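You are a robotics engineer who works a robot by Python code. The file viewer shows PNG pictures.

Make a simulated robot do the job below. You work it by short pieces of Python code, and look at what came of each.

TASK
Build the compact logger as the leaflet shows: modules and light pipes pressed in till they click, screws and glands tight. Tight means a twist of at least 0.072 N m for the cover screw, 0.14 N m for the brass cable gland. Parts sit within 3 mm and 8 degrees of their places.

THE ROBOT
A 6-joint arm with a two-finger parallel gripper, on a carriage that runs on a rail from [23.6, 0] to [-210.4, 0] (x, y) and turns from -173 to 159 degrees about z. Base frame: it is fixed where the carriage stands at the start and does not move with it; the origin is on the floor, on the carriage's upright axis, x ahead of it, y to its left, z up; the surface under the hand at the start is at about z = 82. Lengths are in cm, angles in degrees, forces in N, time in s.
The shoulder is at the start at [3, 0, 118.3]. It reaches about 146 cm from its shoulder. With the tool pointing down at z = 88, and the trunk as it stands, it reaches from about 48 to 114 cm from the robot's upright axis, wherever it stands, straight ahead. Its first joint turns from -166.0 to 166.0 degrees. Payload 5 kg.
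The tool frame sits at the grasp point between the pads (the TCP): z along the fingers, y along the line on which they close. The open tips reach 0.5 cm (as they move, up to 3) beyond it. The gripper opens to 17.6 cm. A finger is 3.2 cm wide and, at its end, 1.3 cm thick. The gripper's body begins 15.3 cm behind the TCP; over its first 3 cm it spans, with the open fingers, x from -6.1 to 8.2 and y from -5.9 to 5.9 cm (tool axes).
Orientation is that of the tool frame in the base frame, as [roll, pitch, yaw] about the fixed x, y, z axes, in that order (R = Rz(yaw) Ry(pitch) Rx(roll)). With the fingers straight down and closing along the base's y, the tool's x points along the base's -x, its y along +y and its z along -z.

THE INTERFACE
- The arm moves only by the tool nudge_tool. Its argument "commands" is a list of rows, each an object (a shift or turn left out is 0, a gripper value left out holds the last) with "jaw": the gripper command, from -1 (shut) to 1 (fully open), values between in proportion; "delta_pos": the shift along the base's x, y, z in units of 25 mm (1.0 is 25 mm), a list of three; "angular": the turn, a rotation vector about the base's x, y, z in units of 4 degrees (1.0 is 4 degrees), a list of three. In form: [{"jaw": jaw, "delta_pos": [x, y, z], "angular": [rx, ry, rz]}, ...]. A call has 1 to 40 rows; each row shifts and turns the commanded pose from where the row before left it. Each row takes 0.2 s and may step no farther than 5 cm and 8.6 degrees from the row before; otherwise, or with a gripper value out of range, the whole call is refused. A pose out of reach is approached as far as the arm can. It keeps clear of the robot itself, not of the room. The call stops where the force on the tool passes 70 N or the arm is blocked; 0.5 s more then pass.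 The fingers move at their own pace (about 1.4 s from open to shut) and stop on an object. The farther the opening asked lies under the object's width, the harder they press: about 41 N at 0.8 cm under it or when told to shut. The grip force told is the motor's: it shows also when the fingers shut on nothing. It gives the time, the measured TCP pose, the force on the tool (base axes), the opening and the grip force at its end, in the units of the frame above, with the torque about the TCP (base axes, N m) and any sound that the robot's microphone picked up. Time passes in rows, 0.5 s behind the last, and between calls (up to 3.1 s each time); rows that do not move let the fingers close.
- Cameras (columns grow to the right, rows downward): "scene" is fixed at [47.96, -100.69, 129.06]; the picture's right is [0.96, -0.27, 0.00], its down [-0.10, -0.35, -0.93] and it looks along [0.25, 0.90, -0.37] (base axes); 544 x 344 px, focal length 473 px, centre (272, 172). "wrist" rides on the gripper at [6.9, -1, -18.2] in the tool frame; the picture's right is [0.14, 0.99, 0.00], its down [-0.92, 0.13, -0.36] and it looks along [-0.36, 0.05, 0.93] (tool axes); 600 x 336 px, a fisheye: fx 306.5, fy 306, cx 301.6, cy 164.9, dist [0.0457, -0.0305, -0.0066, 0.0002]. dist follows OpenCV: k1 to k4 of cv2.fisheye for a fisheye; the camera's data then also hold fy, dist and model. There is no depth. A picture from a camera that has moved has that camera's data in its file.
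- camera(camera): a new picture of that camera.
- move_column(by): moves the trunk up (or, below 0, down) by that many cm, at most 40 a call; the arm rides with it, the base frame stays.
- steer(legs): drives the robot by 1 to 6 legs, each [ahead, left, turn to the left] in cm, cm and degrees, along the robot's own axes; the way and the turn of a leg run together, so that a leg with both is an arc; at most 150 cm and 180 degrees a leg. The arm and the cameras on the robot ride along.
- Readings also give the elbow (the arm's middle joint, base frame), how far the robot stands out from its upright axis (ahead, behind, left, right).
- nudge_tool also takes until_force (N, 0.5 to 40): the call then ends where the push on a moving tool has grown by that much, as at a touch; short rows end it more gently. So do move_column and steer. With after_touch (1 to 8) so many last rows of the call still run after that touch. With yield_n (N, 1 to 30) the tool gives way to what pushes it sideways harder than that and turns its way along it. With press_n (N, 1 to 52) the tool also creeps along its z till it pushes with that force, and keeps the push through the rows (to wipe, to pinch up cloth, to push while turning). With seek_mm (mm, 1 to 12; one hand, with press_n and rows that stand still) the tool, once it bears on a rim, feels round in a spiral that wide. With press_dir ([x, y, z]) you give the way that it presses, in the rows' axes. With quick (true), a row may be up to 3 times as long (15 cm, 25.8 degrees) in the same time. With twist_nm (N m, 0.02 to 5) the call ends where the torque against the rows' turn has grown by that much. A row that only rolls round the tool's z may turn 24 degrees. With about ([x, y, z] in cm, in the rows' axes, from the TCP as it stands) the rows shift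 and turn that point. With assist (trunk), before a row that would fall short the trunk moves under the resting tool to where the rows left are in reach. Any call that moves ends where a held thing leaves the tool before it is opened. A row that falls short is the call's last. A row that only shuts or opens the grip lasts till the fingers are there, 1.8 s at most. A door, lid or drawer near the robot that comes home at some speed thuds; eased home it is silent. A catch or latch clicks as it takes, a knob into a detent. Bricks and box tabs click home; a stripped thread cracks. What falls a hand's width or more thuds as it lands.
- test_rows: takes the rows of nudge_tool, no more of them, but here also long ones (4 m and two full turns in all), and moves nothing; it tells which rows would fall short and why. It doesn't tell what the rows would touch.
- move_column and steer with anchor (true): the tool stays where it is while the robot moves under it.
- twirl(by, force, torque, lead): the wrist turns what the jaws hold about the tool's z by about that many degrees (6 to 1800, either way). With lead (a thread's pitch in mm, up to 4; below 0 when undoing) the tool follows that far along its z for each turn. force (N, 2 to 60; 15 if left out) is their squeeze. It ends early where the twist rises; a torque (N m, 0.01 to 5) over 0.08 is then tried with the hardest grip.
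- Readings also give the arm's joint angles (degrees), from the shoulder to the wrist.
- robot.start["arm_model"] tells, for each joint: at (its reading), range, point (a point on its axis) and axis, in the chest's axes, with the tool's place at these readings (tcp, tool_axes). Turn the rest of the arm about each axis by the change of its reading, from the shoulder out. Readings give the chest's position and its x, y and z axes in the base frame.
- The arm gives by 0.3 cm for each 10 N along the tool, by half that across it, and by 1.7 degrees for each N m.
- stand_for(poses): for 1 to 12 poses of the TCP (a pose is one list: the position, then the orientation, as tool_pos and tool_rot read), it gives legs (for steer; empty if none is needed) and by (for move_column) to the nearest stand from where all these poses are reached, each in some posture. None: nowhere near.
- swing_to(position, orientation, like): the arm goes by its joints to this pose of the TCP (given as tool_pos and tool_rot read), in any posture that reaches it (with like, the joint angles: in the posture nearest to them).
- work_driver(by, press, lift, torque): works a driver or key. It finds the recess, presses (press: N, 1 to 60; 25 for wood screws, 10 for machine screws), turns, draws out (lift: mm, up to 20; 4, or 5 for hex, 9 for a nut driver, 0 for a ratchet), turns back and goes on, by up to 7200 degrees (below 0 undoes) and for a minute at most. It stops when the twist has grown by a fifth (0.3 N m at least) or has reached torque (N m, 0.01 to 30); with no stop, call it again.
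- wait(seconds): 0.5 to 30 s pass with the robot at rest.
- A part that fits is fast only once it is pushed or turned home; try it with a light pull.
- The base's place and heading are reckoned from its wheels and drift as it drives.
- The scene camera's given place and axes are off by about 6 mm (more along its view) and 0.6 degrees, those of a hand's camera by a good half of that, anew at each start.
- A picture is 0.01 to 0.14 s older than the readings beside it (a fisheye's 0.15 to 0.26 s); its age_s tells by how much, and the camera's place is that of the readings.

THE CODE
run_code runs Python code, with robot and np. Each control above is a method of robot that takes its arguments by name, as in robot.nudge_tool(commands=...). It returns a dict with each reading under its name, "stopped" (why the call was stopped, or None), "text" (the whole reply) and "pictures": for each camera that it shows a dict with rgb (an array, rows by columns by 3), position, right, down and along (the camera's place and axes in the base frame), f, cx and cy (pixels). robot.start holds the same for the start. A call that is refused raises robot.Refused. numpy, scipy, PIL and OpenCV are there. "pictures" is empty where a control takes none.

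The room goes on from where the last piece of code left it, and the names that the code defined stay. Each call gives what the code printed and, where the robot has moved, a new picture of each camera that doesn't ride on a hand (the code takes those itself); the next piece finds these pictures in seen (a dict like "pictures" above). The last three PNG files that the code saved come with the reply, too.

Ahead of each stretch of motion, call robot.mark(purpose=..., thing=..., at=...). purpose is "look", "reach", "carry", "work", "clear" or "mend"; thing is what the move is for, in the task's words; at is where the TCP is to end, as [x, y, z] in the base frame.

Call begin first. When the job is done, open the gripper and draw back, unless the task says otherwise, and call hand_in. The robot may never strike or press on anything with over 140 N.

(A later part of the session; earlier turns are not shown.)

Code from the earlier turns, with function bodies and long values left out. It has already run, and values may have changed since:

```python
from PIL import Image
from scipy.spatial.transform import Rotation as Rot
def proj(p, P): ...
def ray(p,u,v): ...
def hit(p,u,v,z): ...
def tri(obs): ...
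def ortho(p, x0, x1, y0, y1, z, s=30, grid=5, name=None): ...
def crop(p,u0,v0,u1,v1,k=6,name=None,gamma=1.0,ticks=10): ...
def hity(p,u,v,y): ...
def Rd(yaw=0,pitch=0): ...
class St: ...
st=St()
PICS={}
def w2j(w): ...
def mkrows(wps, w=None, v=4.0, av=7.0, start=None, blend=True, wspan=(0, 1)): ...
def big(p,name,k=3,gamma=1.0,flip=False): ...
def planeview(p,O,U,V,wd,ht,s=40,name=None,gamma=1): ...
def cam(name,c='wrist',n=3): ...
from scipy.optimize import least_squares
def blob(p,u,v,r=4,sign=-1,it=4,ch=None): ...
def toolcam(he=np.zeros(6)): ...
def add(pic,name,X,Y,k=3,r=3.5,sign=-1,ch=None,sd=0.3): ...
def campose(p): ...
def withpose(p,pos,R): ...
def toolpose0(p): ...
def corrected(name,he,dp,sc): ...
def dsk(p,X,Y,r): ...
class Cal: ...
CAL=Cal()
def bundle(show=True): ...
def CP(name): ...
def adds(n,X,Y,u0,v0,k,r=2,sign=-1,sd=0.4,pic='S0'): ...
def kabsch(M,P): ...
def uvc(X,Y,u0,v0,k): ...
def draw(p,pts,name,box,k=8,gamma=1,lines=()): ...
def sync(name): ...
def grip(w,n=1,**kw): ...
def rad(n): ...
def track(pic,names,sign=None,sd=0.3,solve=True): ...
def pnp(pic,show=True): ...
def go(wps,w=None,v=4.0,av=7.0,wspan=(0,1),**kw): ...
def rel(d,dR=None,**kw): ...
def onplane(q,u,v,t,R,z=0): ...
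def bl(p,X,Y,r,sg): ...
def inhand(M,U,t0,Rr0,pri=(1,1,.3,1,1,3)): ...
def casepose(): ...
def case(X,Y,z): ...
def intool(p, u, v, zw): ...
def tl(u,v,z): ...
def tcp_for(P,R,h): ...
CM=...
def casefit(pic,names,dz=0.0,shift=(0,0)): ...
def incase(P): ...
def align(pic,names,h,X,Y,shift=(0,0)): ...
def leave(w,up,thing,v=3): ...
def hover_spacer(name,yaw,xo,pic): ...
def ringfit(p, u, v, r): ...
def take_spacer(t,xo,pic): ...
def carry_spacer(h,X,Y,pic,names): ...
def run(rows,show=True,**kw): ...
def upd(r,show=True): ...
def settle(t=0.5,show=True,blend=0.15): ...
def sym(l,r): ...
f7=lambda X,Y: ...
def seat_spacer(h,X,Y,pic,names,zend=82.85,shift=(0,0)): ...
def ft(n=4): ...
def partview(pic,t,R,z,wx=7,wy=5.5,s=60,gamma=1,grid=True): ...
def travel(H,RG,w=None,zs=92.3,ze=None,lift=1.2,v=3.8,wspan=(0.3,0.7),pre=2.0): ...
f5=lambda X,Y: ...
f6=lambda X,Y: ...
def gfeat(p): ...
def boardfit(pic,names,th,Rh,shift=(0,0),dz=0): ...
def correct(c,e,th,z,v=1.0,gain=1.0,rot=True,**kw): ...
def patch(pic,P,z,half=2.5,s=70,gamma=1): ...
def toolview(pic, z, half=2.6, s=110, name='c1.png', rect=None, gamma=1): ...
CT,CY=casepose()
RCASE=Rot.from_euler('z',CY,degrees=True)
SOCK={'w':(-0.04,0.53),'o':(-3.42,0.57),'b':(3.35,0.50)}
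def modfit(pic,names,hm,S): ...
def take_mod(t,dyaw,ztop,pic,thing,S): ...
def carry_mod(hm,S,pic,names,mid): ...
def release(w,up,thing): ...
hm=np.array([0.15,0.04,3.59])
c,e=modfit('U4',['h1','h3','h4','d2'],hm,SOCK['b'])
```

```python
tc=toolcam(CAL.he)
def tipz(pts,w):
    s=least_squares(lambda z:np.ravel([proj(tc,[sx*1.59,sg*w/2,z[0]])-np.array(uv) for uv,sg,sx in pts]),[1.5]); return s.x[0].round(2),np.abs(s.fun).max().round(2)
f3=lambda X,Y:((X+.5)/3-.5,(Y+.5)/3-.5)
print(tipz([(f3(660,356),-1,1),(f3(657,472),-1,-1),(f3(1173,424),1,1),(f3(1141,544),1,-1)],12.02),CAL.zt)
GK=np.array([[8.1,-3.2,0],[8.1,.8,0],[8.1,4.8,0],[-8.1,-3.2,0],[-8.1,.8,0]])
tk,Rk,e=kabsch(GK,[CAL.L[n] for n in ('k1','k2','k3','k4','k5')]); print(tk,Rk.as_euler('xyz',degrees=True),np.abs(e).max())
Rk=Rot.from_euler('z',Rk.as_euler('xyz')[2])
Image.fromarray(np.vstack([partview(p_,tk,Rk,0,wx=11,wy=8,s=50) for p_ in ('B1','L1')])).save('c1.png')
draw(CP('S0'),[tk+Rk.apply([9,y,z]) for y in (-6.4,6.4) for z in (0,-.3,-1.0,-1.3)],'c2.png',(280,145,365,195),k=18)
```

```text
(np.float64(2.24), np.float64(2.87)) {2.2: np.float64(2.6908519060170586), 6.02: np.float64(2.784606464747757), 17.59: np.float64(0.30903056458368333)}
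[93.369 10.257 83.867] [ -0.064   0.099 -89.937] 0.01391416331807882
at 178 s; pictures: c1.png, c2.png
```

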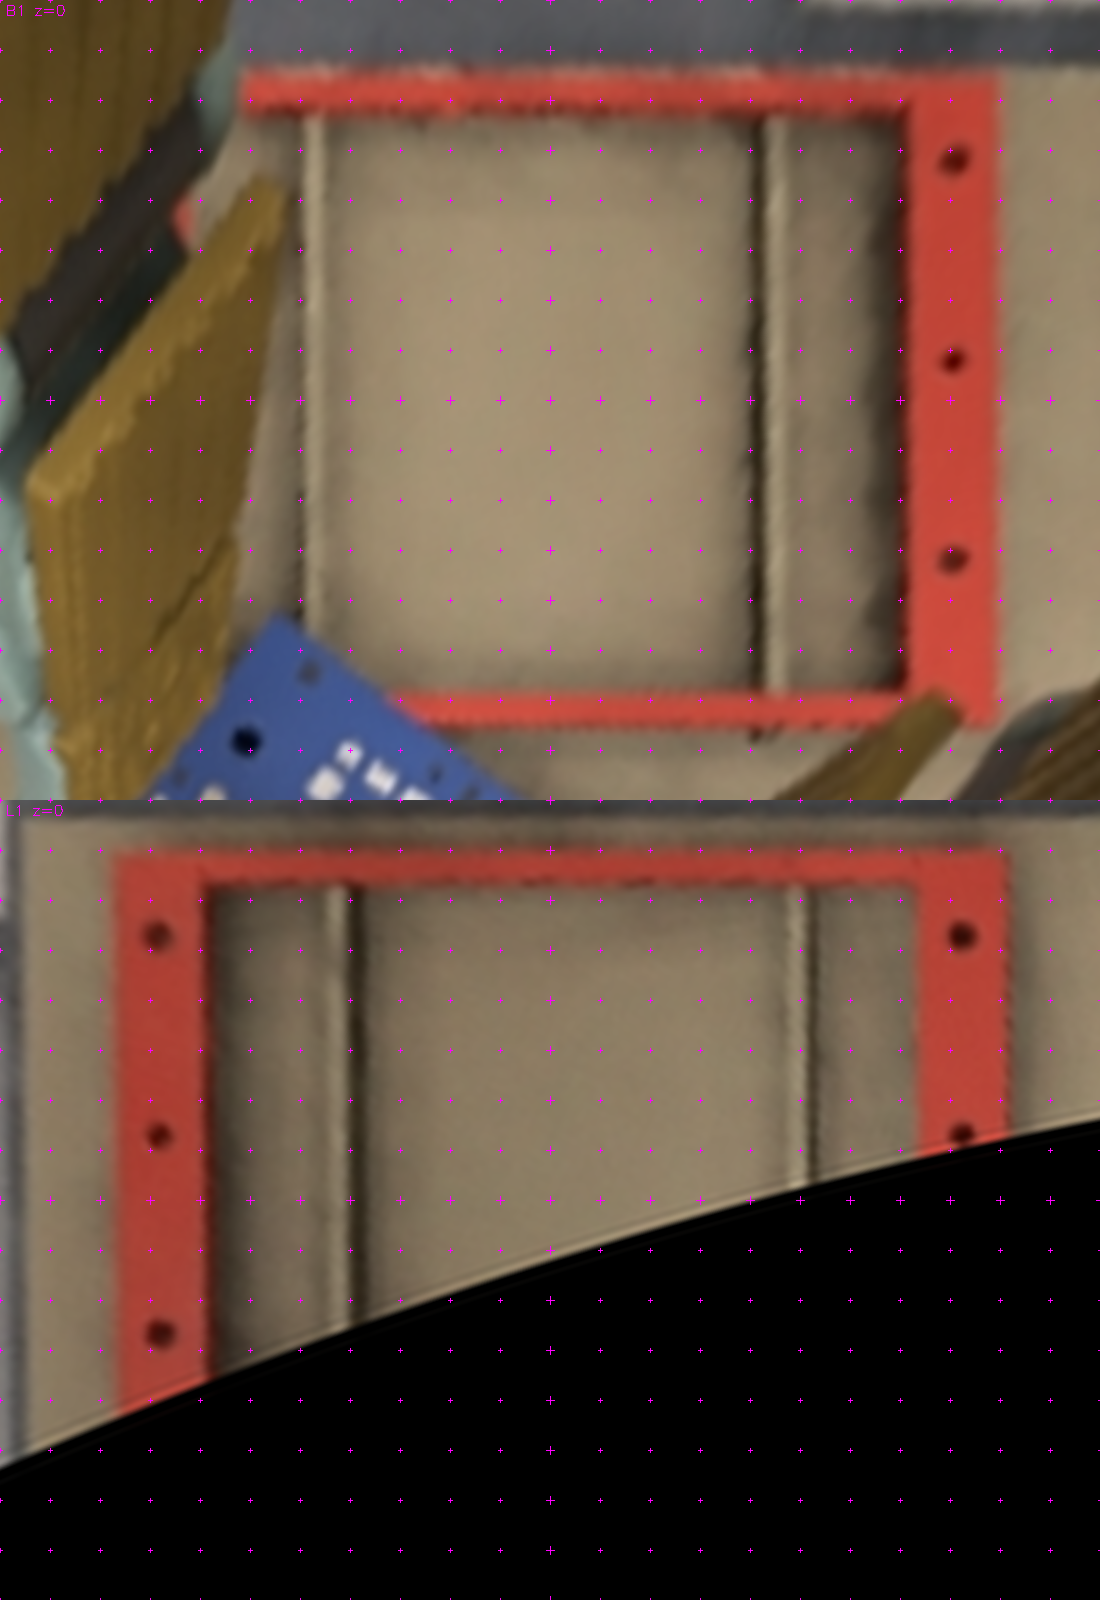

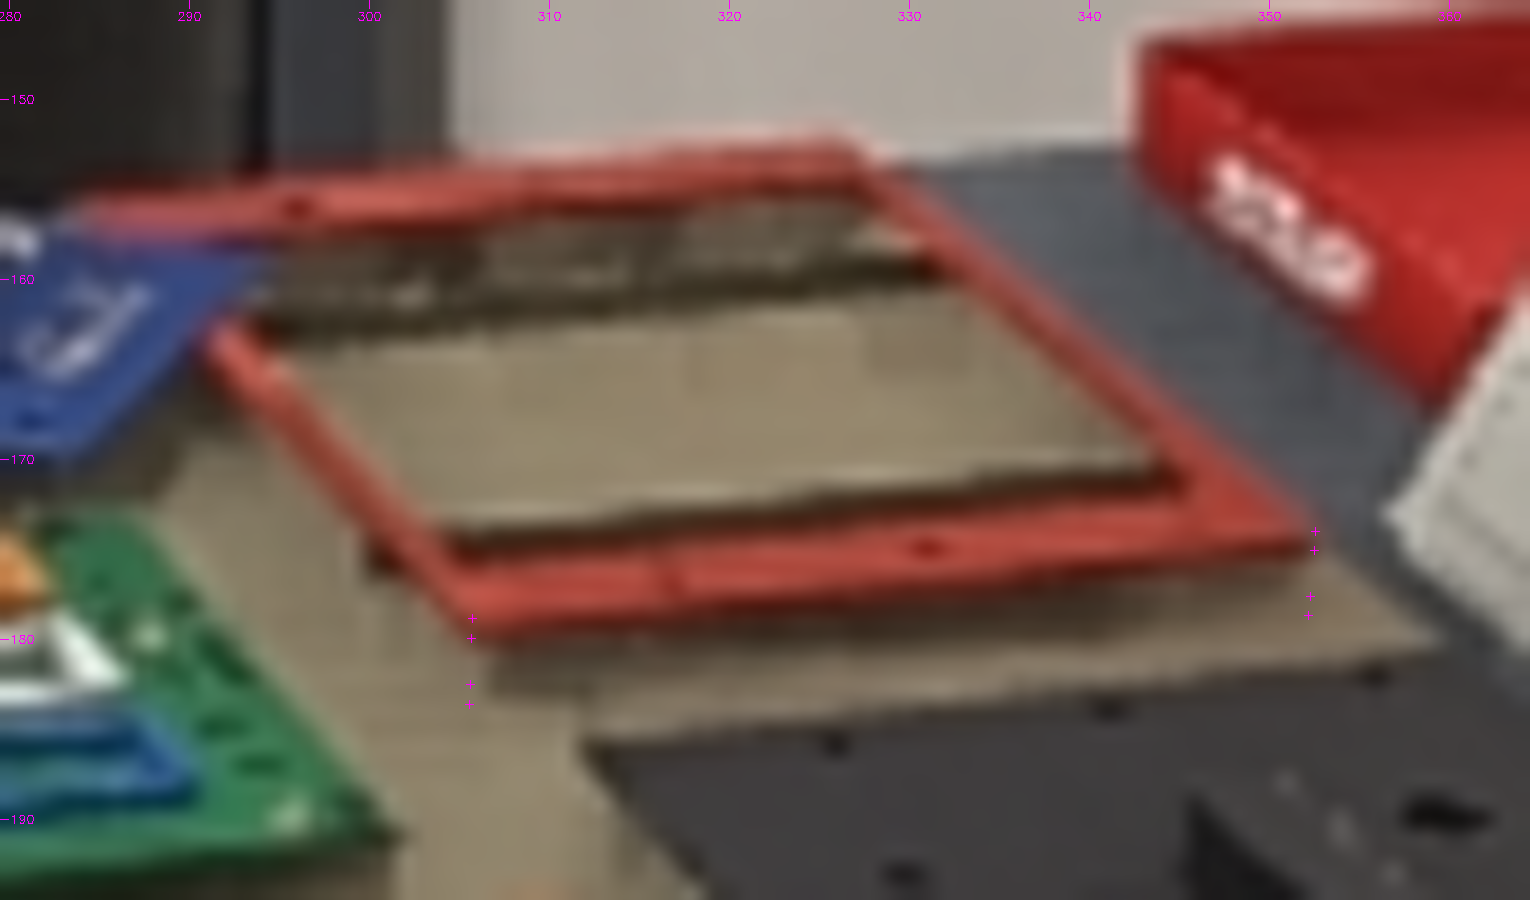

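```python
leave(2.0,4,'blue module')
RG=Rd(90.06); KG=np.array([tk[0],tk[1],85.2])
robot.mark(purpose='reach',thing='gasket',at=KG.tolist())
travel(KG+[0,0,2.3],RG,w=15.0,wspan=(0.2,0.75),pre=2.5)
K1=cam('K1'); draw(CP('K1'),[CAL.L[n] for n in ('k1','k2','k3','k4','k5')]+[tk+Rk.apply([-8.1,4.8,0])],'c1.png',(0,0,600,336),k=3)
```

```text
t 183.6 pos [93.36, 10.37, 87.41] rot [-179.9, -0.1, -90.2] F [0.5, 0.2, 0.1] M [-0.06, -0.01, 0.03] w 15.01 gf 0.1 stop  ['mean force: [-0.41, -0.14, -0.37]']
at 184 s; pictures: scene, c1.png
```

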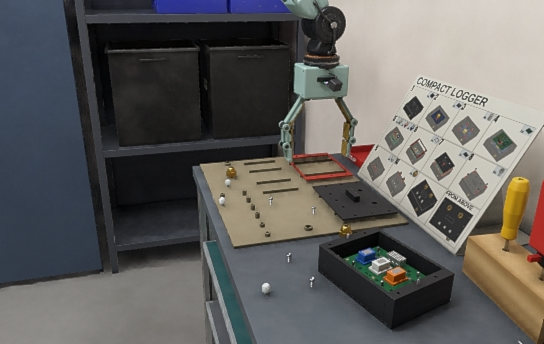

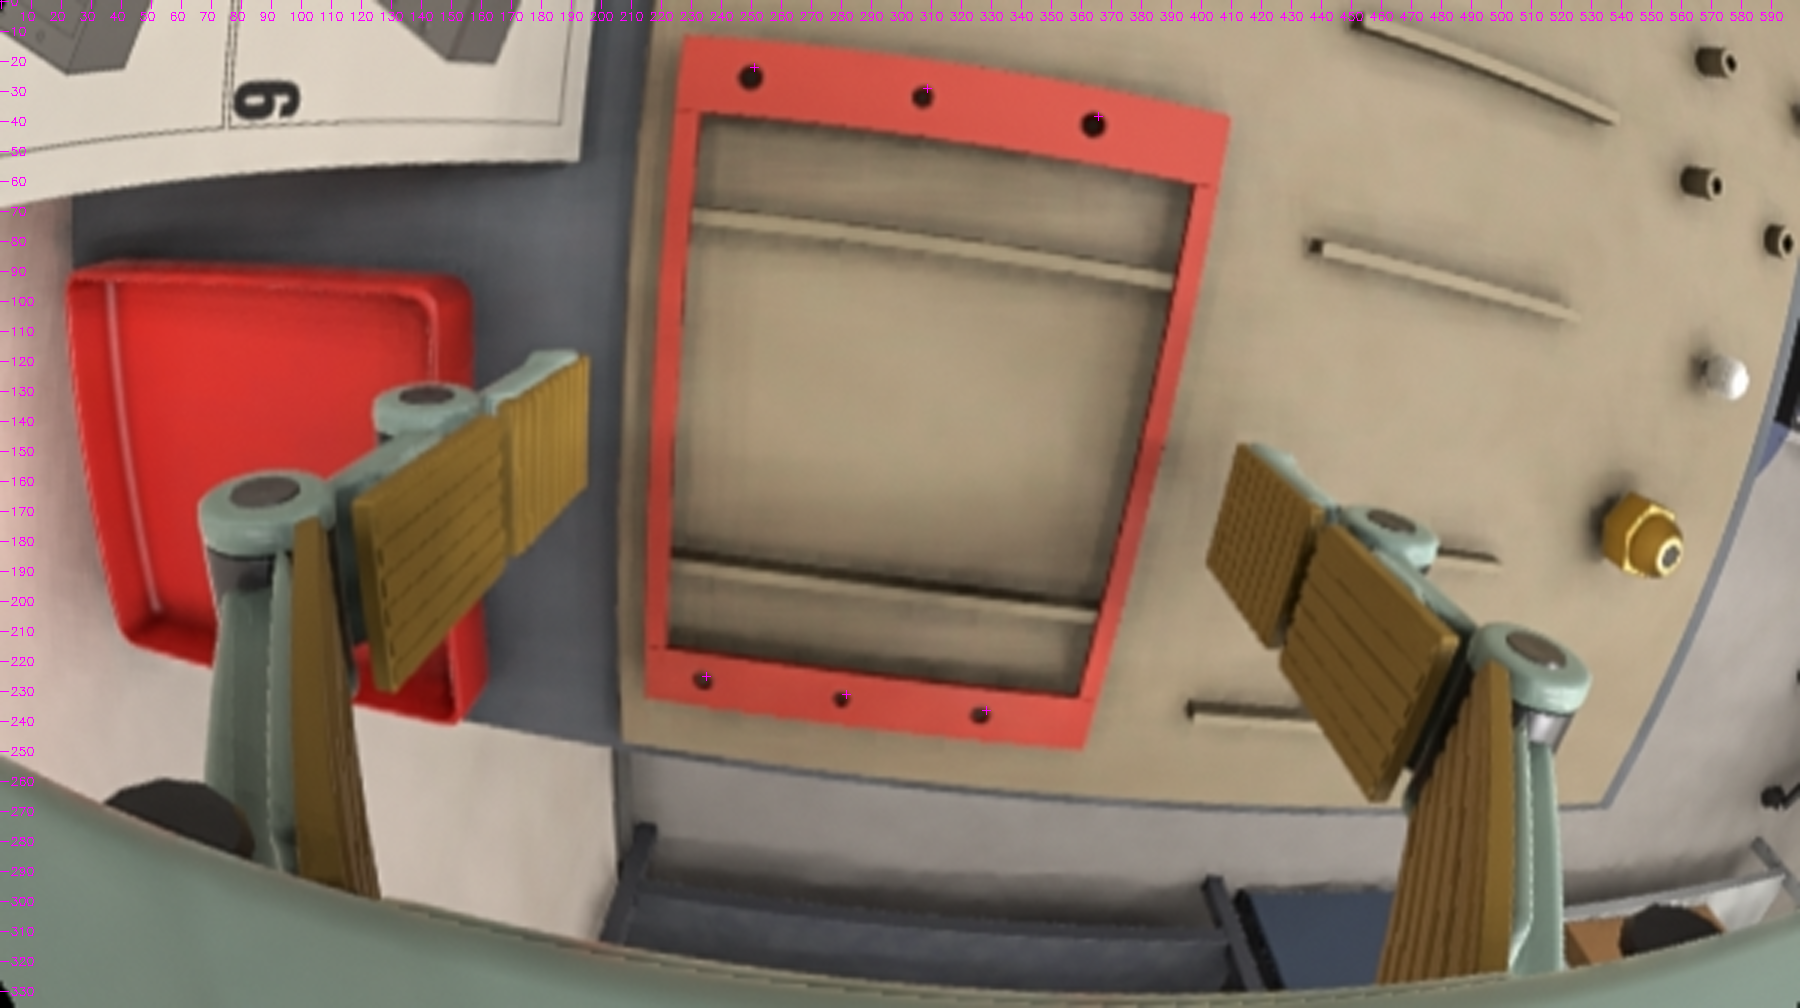

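```python
GK6=np.array([[8.1,-3.2,0],[8.1,.8,0],[8.1,4.8,0],[-8.1,-3.2,0],[-8.1,.8,0],[-8.1,4.8,0]])
def holefit(pic,Mh,t0,R0_,rads,shift=(0,0),pri=(1,1,1,1,1,3)):
    tc=toolcam(CAL.he); U=[]
    for m,rr in zip(Mh,rads):
        P=R0_.apply(m)+t0; u,v=proj(tc,P)+shift; U.append(blob(PICS[pic],u,v,rr*306/np.linalg.norm(P-tc['position'])+2,-1))
    return inhand(Mh,U,t0,R0_,pri)
KR=[.27,.22,.27]*2
q=CP('K1'); t0=q['Rt'].inv().apply(tk-q['t']); Rr0=q['Rt'].inv()*Rk
tkh,Rkh=holefit('K1',GK6,t0,Rr0,KR,shift=(-1.5,2)); print(tkh,Rkh.as_euler('xyz',degrees=True),st.cmd)
dd=st.cR.apply([tkh[0]*.8,tkh[1]*.8,0]); dz=1.35-tkh[2]
go([(st.cmd+dd+[0,0,dz*.4],st.cR),(st.cmd+dd+[0,0,dz],None)],w=14.0,v=0.8); settle(show=False)
K2=cam('K2'); tkh,Rkh=holefit('K2',GK6,np.array([0,0,1.35]),Rkh,KR); print(tkh,Rkh.as_euler('xyz',degrees=True),st.cmd)
crop(cam('K2s','scene'),275,125,370,195,14,'c1.png');
```

```text
inhand [-0.234 -0.099  0.065 -0.041 -0.129  0.142] res 0.09478437887759128
[0.009 0.035 3.606] [179.876  -0.061  -0.013] [93.368 10.274 87.487]
t 185.0 pos [93.37, 10.41, 85.31] rot [179.8, 0.1, -89.6] F [-0.6, 0.0, 0.2] M [0.04, -0.08, 0.0] w 14.01 gf 0.1 stop  []
inhand [ 0.089  0.069  0.136  0.14  -0.069  0.475] res 0.5803637915872457
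[0.089 0.069 1.486] [-179.985   -0.131    0.461] [93.344 10.288 85.241]
at 185 s; pictures: scene, c1.png
```

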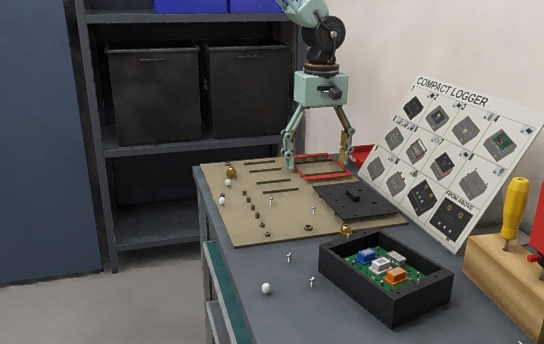

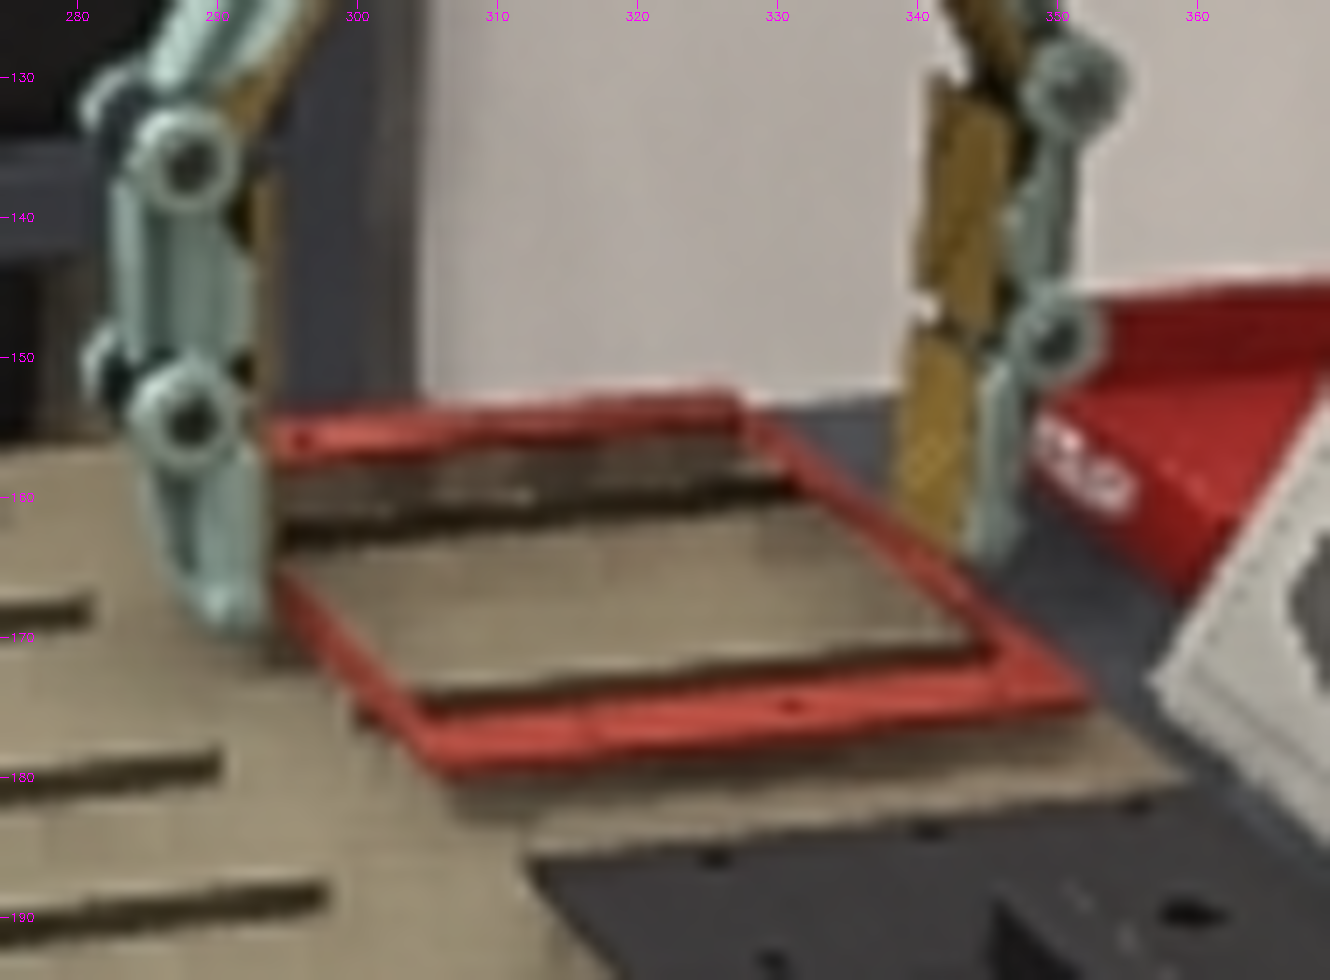

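```python
rel([0,0,-0.2],v=0.3,show=False)
robot.mark(purpose='carry',thing='gasket',at=case(0,0,89.2).tolist())
grip(12.4)
K3=cam('K3'); tkh,Rkh=holefit('K3',GK6,np.array([0.09,0,1.3]),Rkh,KR); print(tkh,Rkh.as_euler('xyz',degrees=True))
big(K3,'c1.png')
```

```text
t 187.1 pos [93.42, 10.44, 85.12] rot [179.9, 0.1, -89.6] F [-0.4, 0.6, 0.2] M [0.01, -0.01, 0.0] w 13.01 gf 24.2 stop  ['mean force: [-0.06, -0.48, 0.38]']
inhand [-0.044  0.06   0.074 -0.015 -0.025 -0.014] res 0.6675205260007715
[0.046 0.06  1.374] [-180.      -0.155    0.447]
at 187 s; pictures: scene, c1.png
```

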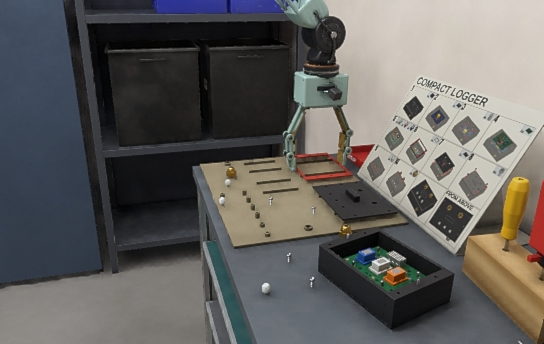

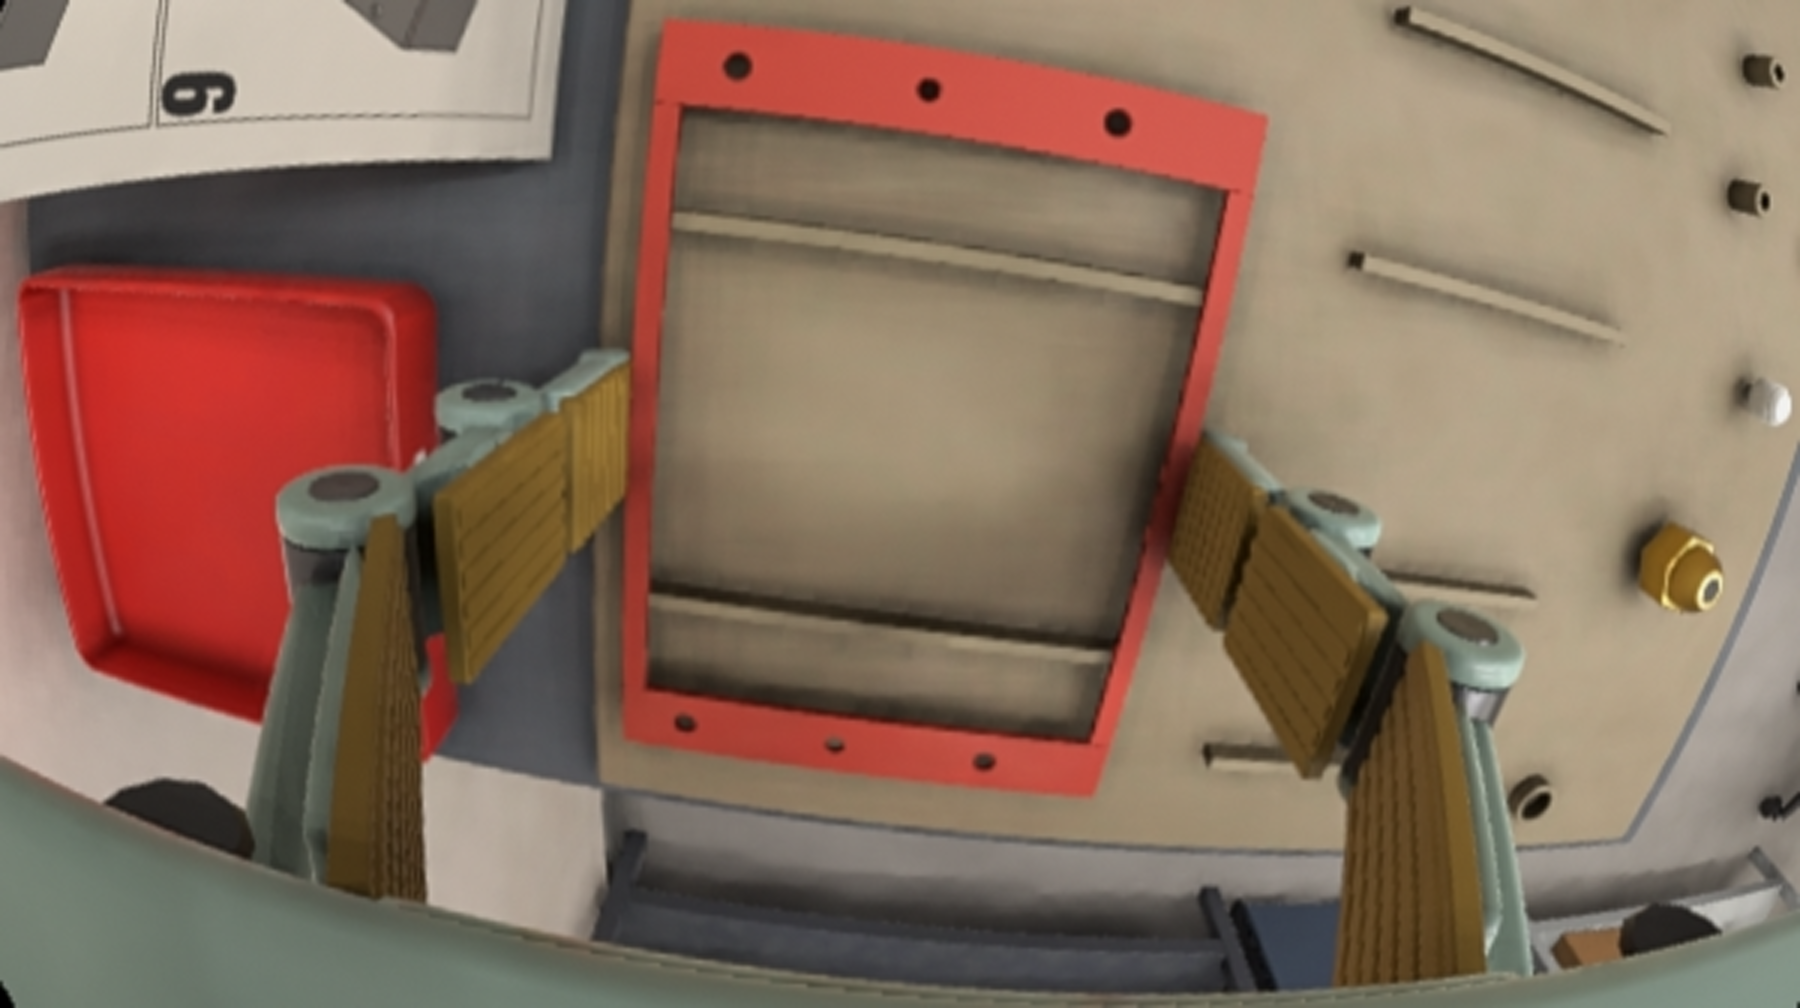

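```python
RT=Rd(CY-180+0.2); T=case(0,0,89.6)-RT.apply(tkh); c0=st.cmd.copy()
wps=[(c0+[0,0,3],st.cR),(c0+[-3,-2,7],Rd(80)),([86,-12,93],Rd(5)),([T[0],T[1]+5,93],Rd(-68)),(T+[0,0,1.2],RT),(T,RT)]
print(robot.test_rows(commands=mkrows(wps,start=(st.cmd,st.cR),v=3.2,av=6.5))['text'])
go(wps,v=3.2,av=6.5); settle()
K4=cam('K4'); draw(CP('K4'),[case(*CM[n]) for n in CM],'c1.png',(140,0,500,300),k=5,gamma=.7)
```

```text
every row is in reach
t 193.6 pos [84.47, -42.37, 91.05] rot [-179.7, 0.4, 106.0] F [0.3, 0.6, 0.4] M [-0.01, 0.03, 0.0] w 13.01 gf 23.4 stop  []
t 194.1 pos [84.47, -42.38, 91.04] rot [-179.7, 0.4, 106.0] F [-1.8, -0.2, 0.2] M [-0.01, -0.01, 0.0] w 13.01 gf 23.7 stop  ['mean force: [0.18, 0.24, 0.0]']
at 194 s; pictures: scene, c1.png
```

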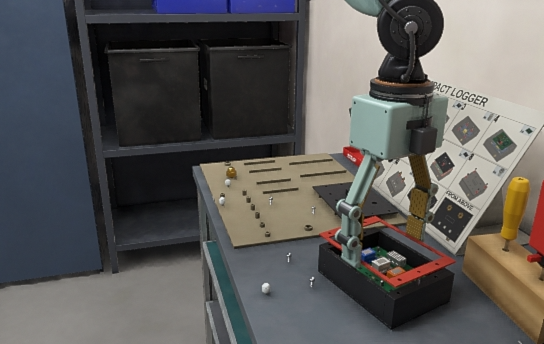

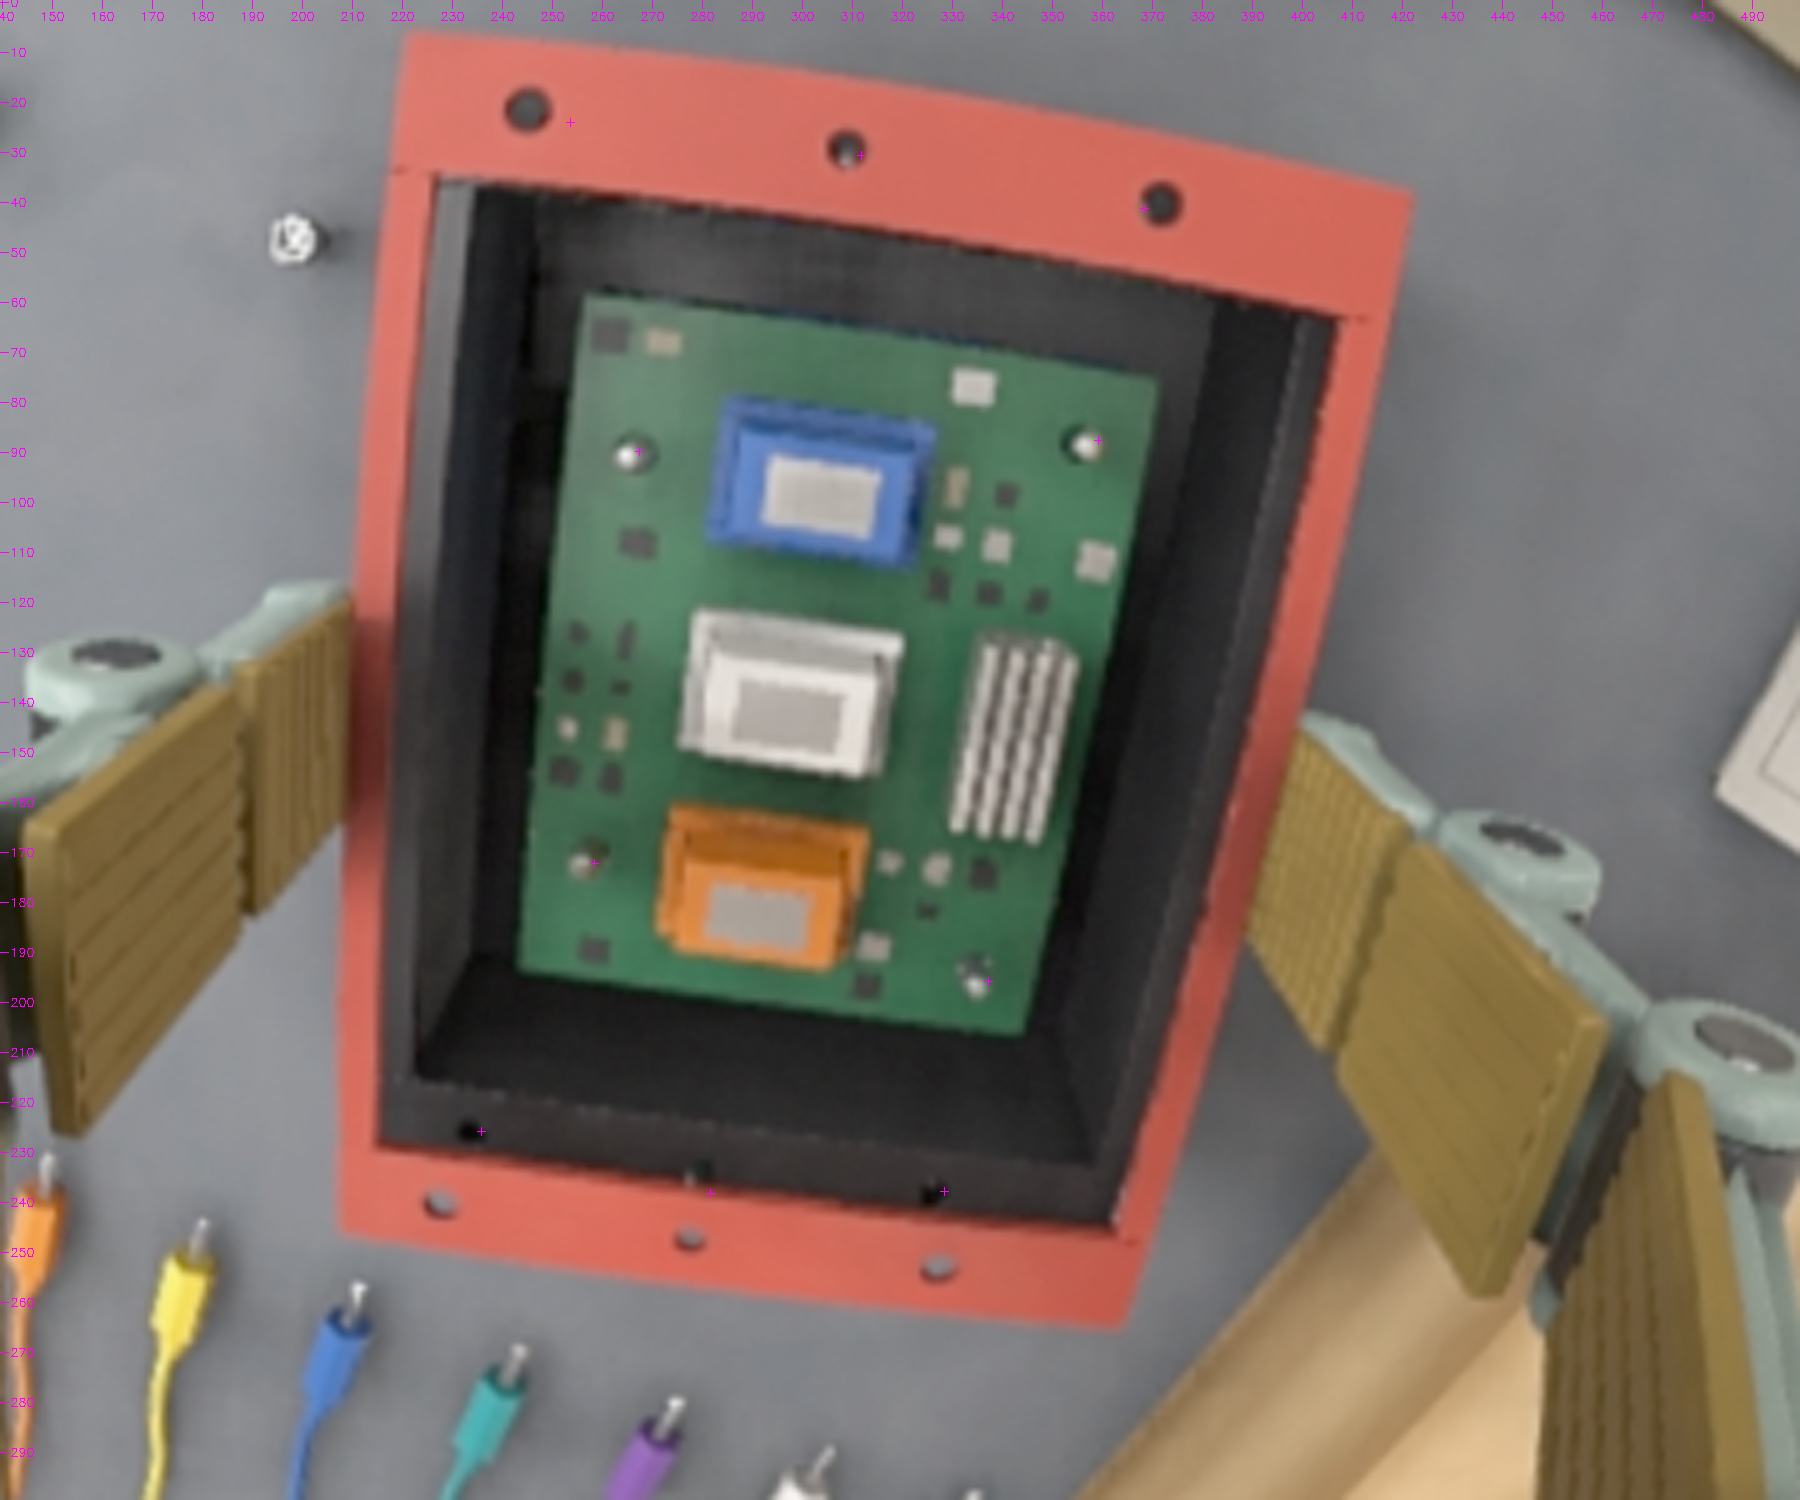

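```python
def holefit(pic,Mh,t0,R0_,rads,shift=(0,0),pri=(1,1,1,1,1,3),ch=None):
    tc=toolcam(CAL.he); U=[]
    for m,rr in zip(Mh,rads):
        P=R0_.apply(m)+t0; u,v=proj(tc,P)+shift; U.append(blob(PICS[pic],u,v,rr*306/np.linalg.norm(P-tc['position'])+2,-1,ch=ch))
    return inhand(Mh,U,t0,R0_,pri)
tkh,Rkh=holefit('K4',GK6,tkh,Rkh,KR,ch=(1,-.5,-.3)); print(tkh,Rkh.as_euler('xyz',degrees=True))
c,e=boardfit('K4',['p1','p2','p3','p4','h3'],tkh,Rkh,shift=(-2.4,0.3))
correct(c,e,tkh,89.0,v=0.3,gain=0.9,show=False); settle(show=False)
K5=cam('K5'); c,e=boardfit('K5',['p1','p2','p3','p4'],tkh,Rkh,shift=(-2,0.3))
draw(CP('K5'),[case(*CM[n]) for n in CM],'c1.png',(190,0,440,280),k=5,gamma=.7)
```

```text
inhand [ 0.009 -0.029  0.056  0.145  0.21   0.037] res 0.13436646602116298
[0.055 0.031 1.431] [-179.853    0.054    0.485]
K4 dp [ 0.152  0.137  0.015 -0.012  0.004  0.117] res {'p1': [-0.2, -0.2], 'p2': [0.0, -0.3], 'p3': [0.7, 0.3], 'p4': [0.1, -0.2], 'h3': [-0.1, 0.1]}
part at [ 0.077  0.037 89.605] angles [0.423 0.509 0.004]
K5 dp [ 0.076  0.093  0.002  0.007 -0.006  0.023] res {'p1': [0.0, 0.1], 'p2': [0.5, 0.0], 'p3': [-0.1, -0.3], 'p4': [-0.1, 0.1]}
part at [ 0.191  0.003 88.947] angles [ 0.467  0.32  -0.054]
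at 196 s; pictures: scene, c1.png
```

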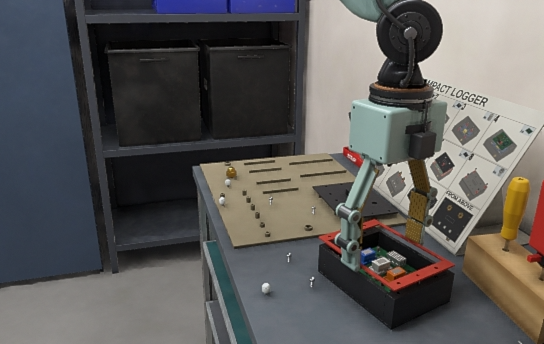

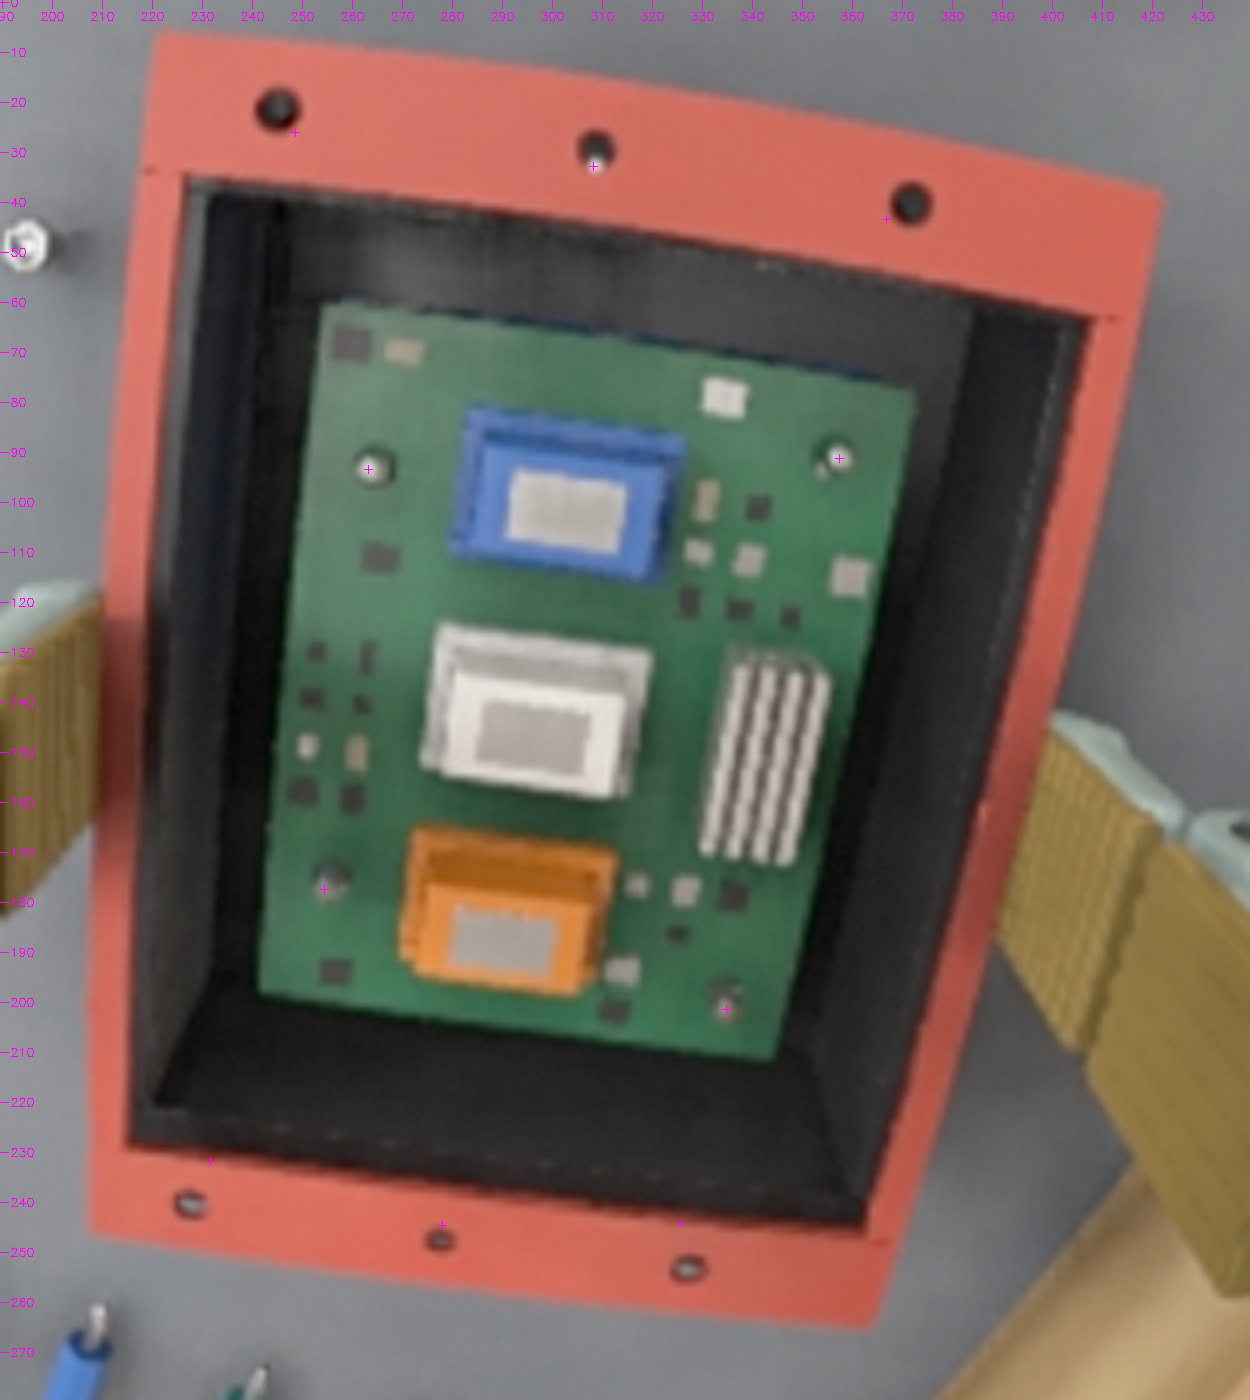

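```python
correct(c,e,tkh,88.8,v=0.3,gain=0.8,rot=False,show=False); settle(show=False)
K6=cam('K6'); c,e=boardfit('K6',['p1','p2','p3','p4'],tkh,Rkh,shift=(-1.5,0.3))
draw(CP('K6'),[case(*CM[n]) for n in CM],'c1.png',(190,0,440,280),k=5,gamma=.7)
```

```text
K6 dp [ 0.12   0.105  0.008 -0.    -0.005  0.042] res {'p1': [-0.1, 0.1], 'p2': [0.5, -0.0], 'p3': [-0.0, 0.1], 'p4': [-0.1, -0.3]}
part at [ 0.038 -0.046 88.804] angles [0.386 0.423 0.038]
at 197 s; pictures: scene, c1.png
```

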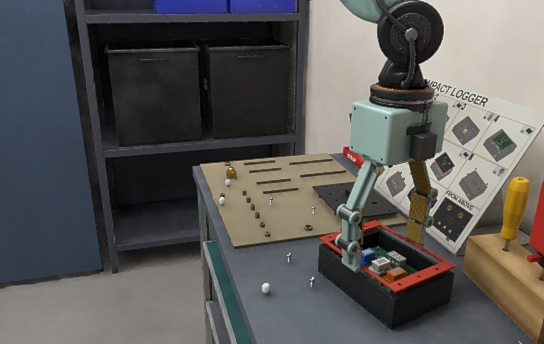

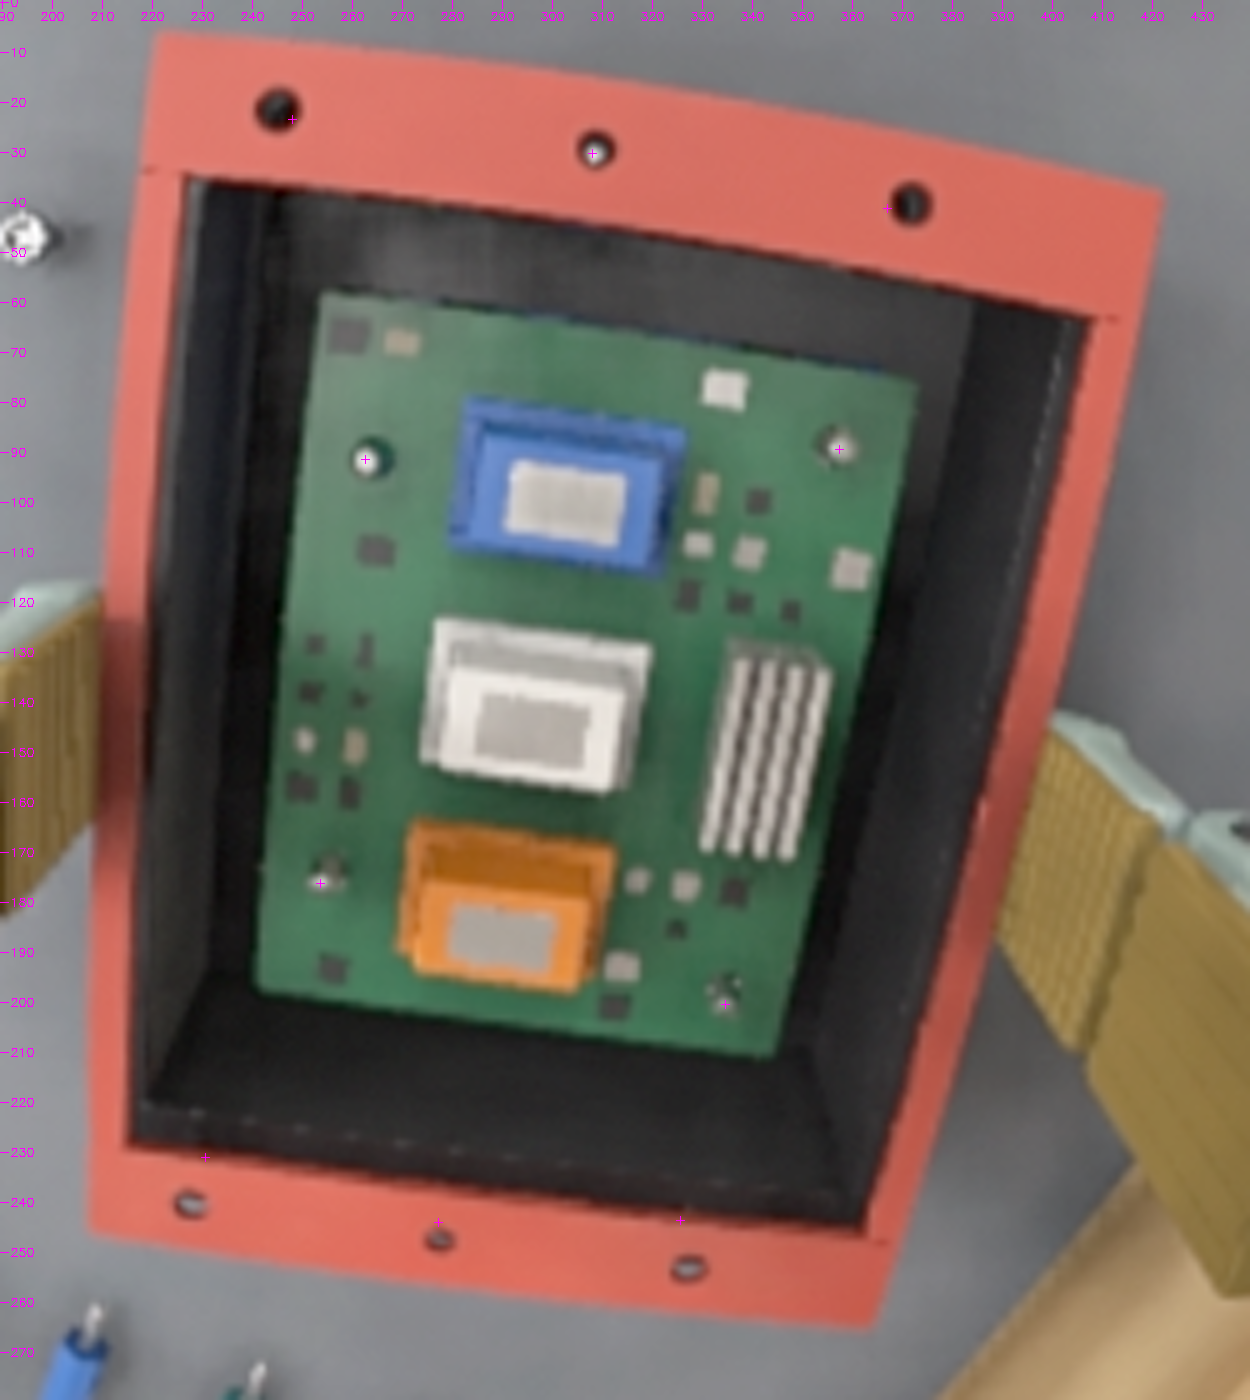

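```python
correct(c,e,tkh,87.7,v=0.2,gain=0.4,rot=False,until_force=3); settle()
K7=cam('K7'); tk2,Rk2=holefit('K7',GK6[[0,2,3,5]],tkh,Rkh,[.27]*4,ch=(1,-.5,-.3)); c,e=boardfit('K7',['p1','p2','p3','p4'],tk2,Rk2,shift=(-1.5,0.3))
draw(CP('K7'),[case(*CM[n]) for n in CM],'c1.png',(190,0,440,280),k=5,gamma=.7)
crop(cam('K7s','scene'),305,205,465,335,9,'c2.png',gamma=.6);
```

```text
t 198.7 pos [84.75, -42.52, 89.78] rot [-179.6, 0.1, 106.0] F [-0.1, 0.7, -1.2] M [-0.02, 0.01, 0.0] w 13.01 gf 23.7 stop stopped in row 6: the force on the tool changed by as much as was aske []
t 199.2 pos [84.75, -42.52, 89.78] rot [-179.6, 0.1, 106.0] F [0.1, 0.9, -0.5] M [0.05, -0.02, -0.06] w 13.01 gf 23.7 stop  ['mean force: [-0.15, 0.35, 0.5]']
inhand [-0.004 -0.    -0.012  0.059  0.116  0.03 ] res 0.13216994916848535
K7 dp [ 0.073  0.189 -0.038  0.003  0.003  0.107] res {'p1': [-0.5, -0.1], 'p2': [0.0, -0.3], 'p3': [0.4, 0.2], 'p4': [0.2, 0.0]}
part at [-0.065 -0.058 88.339] angles [ 0.599  0.055 -0.046]
at 199 s; pictures: scene, c1.png, c2.png
```

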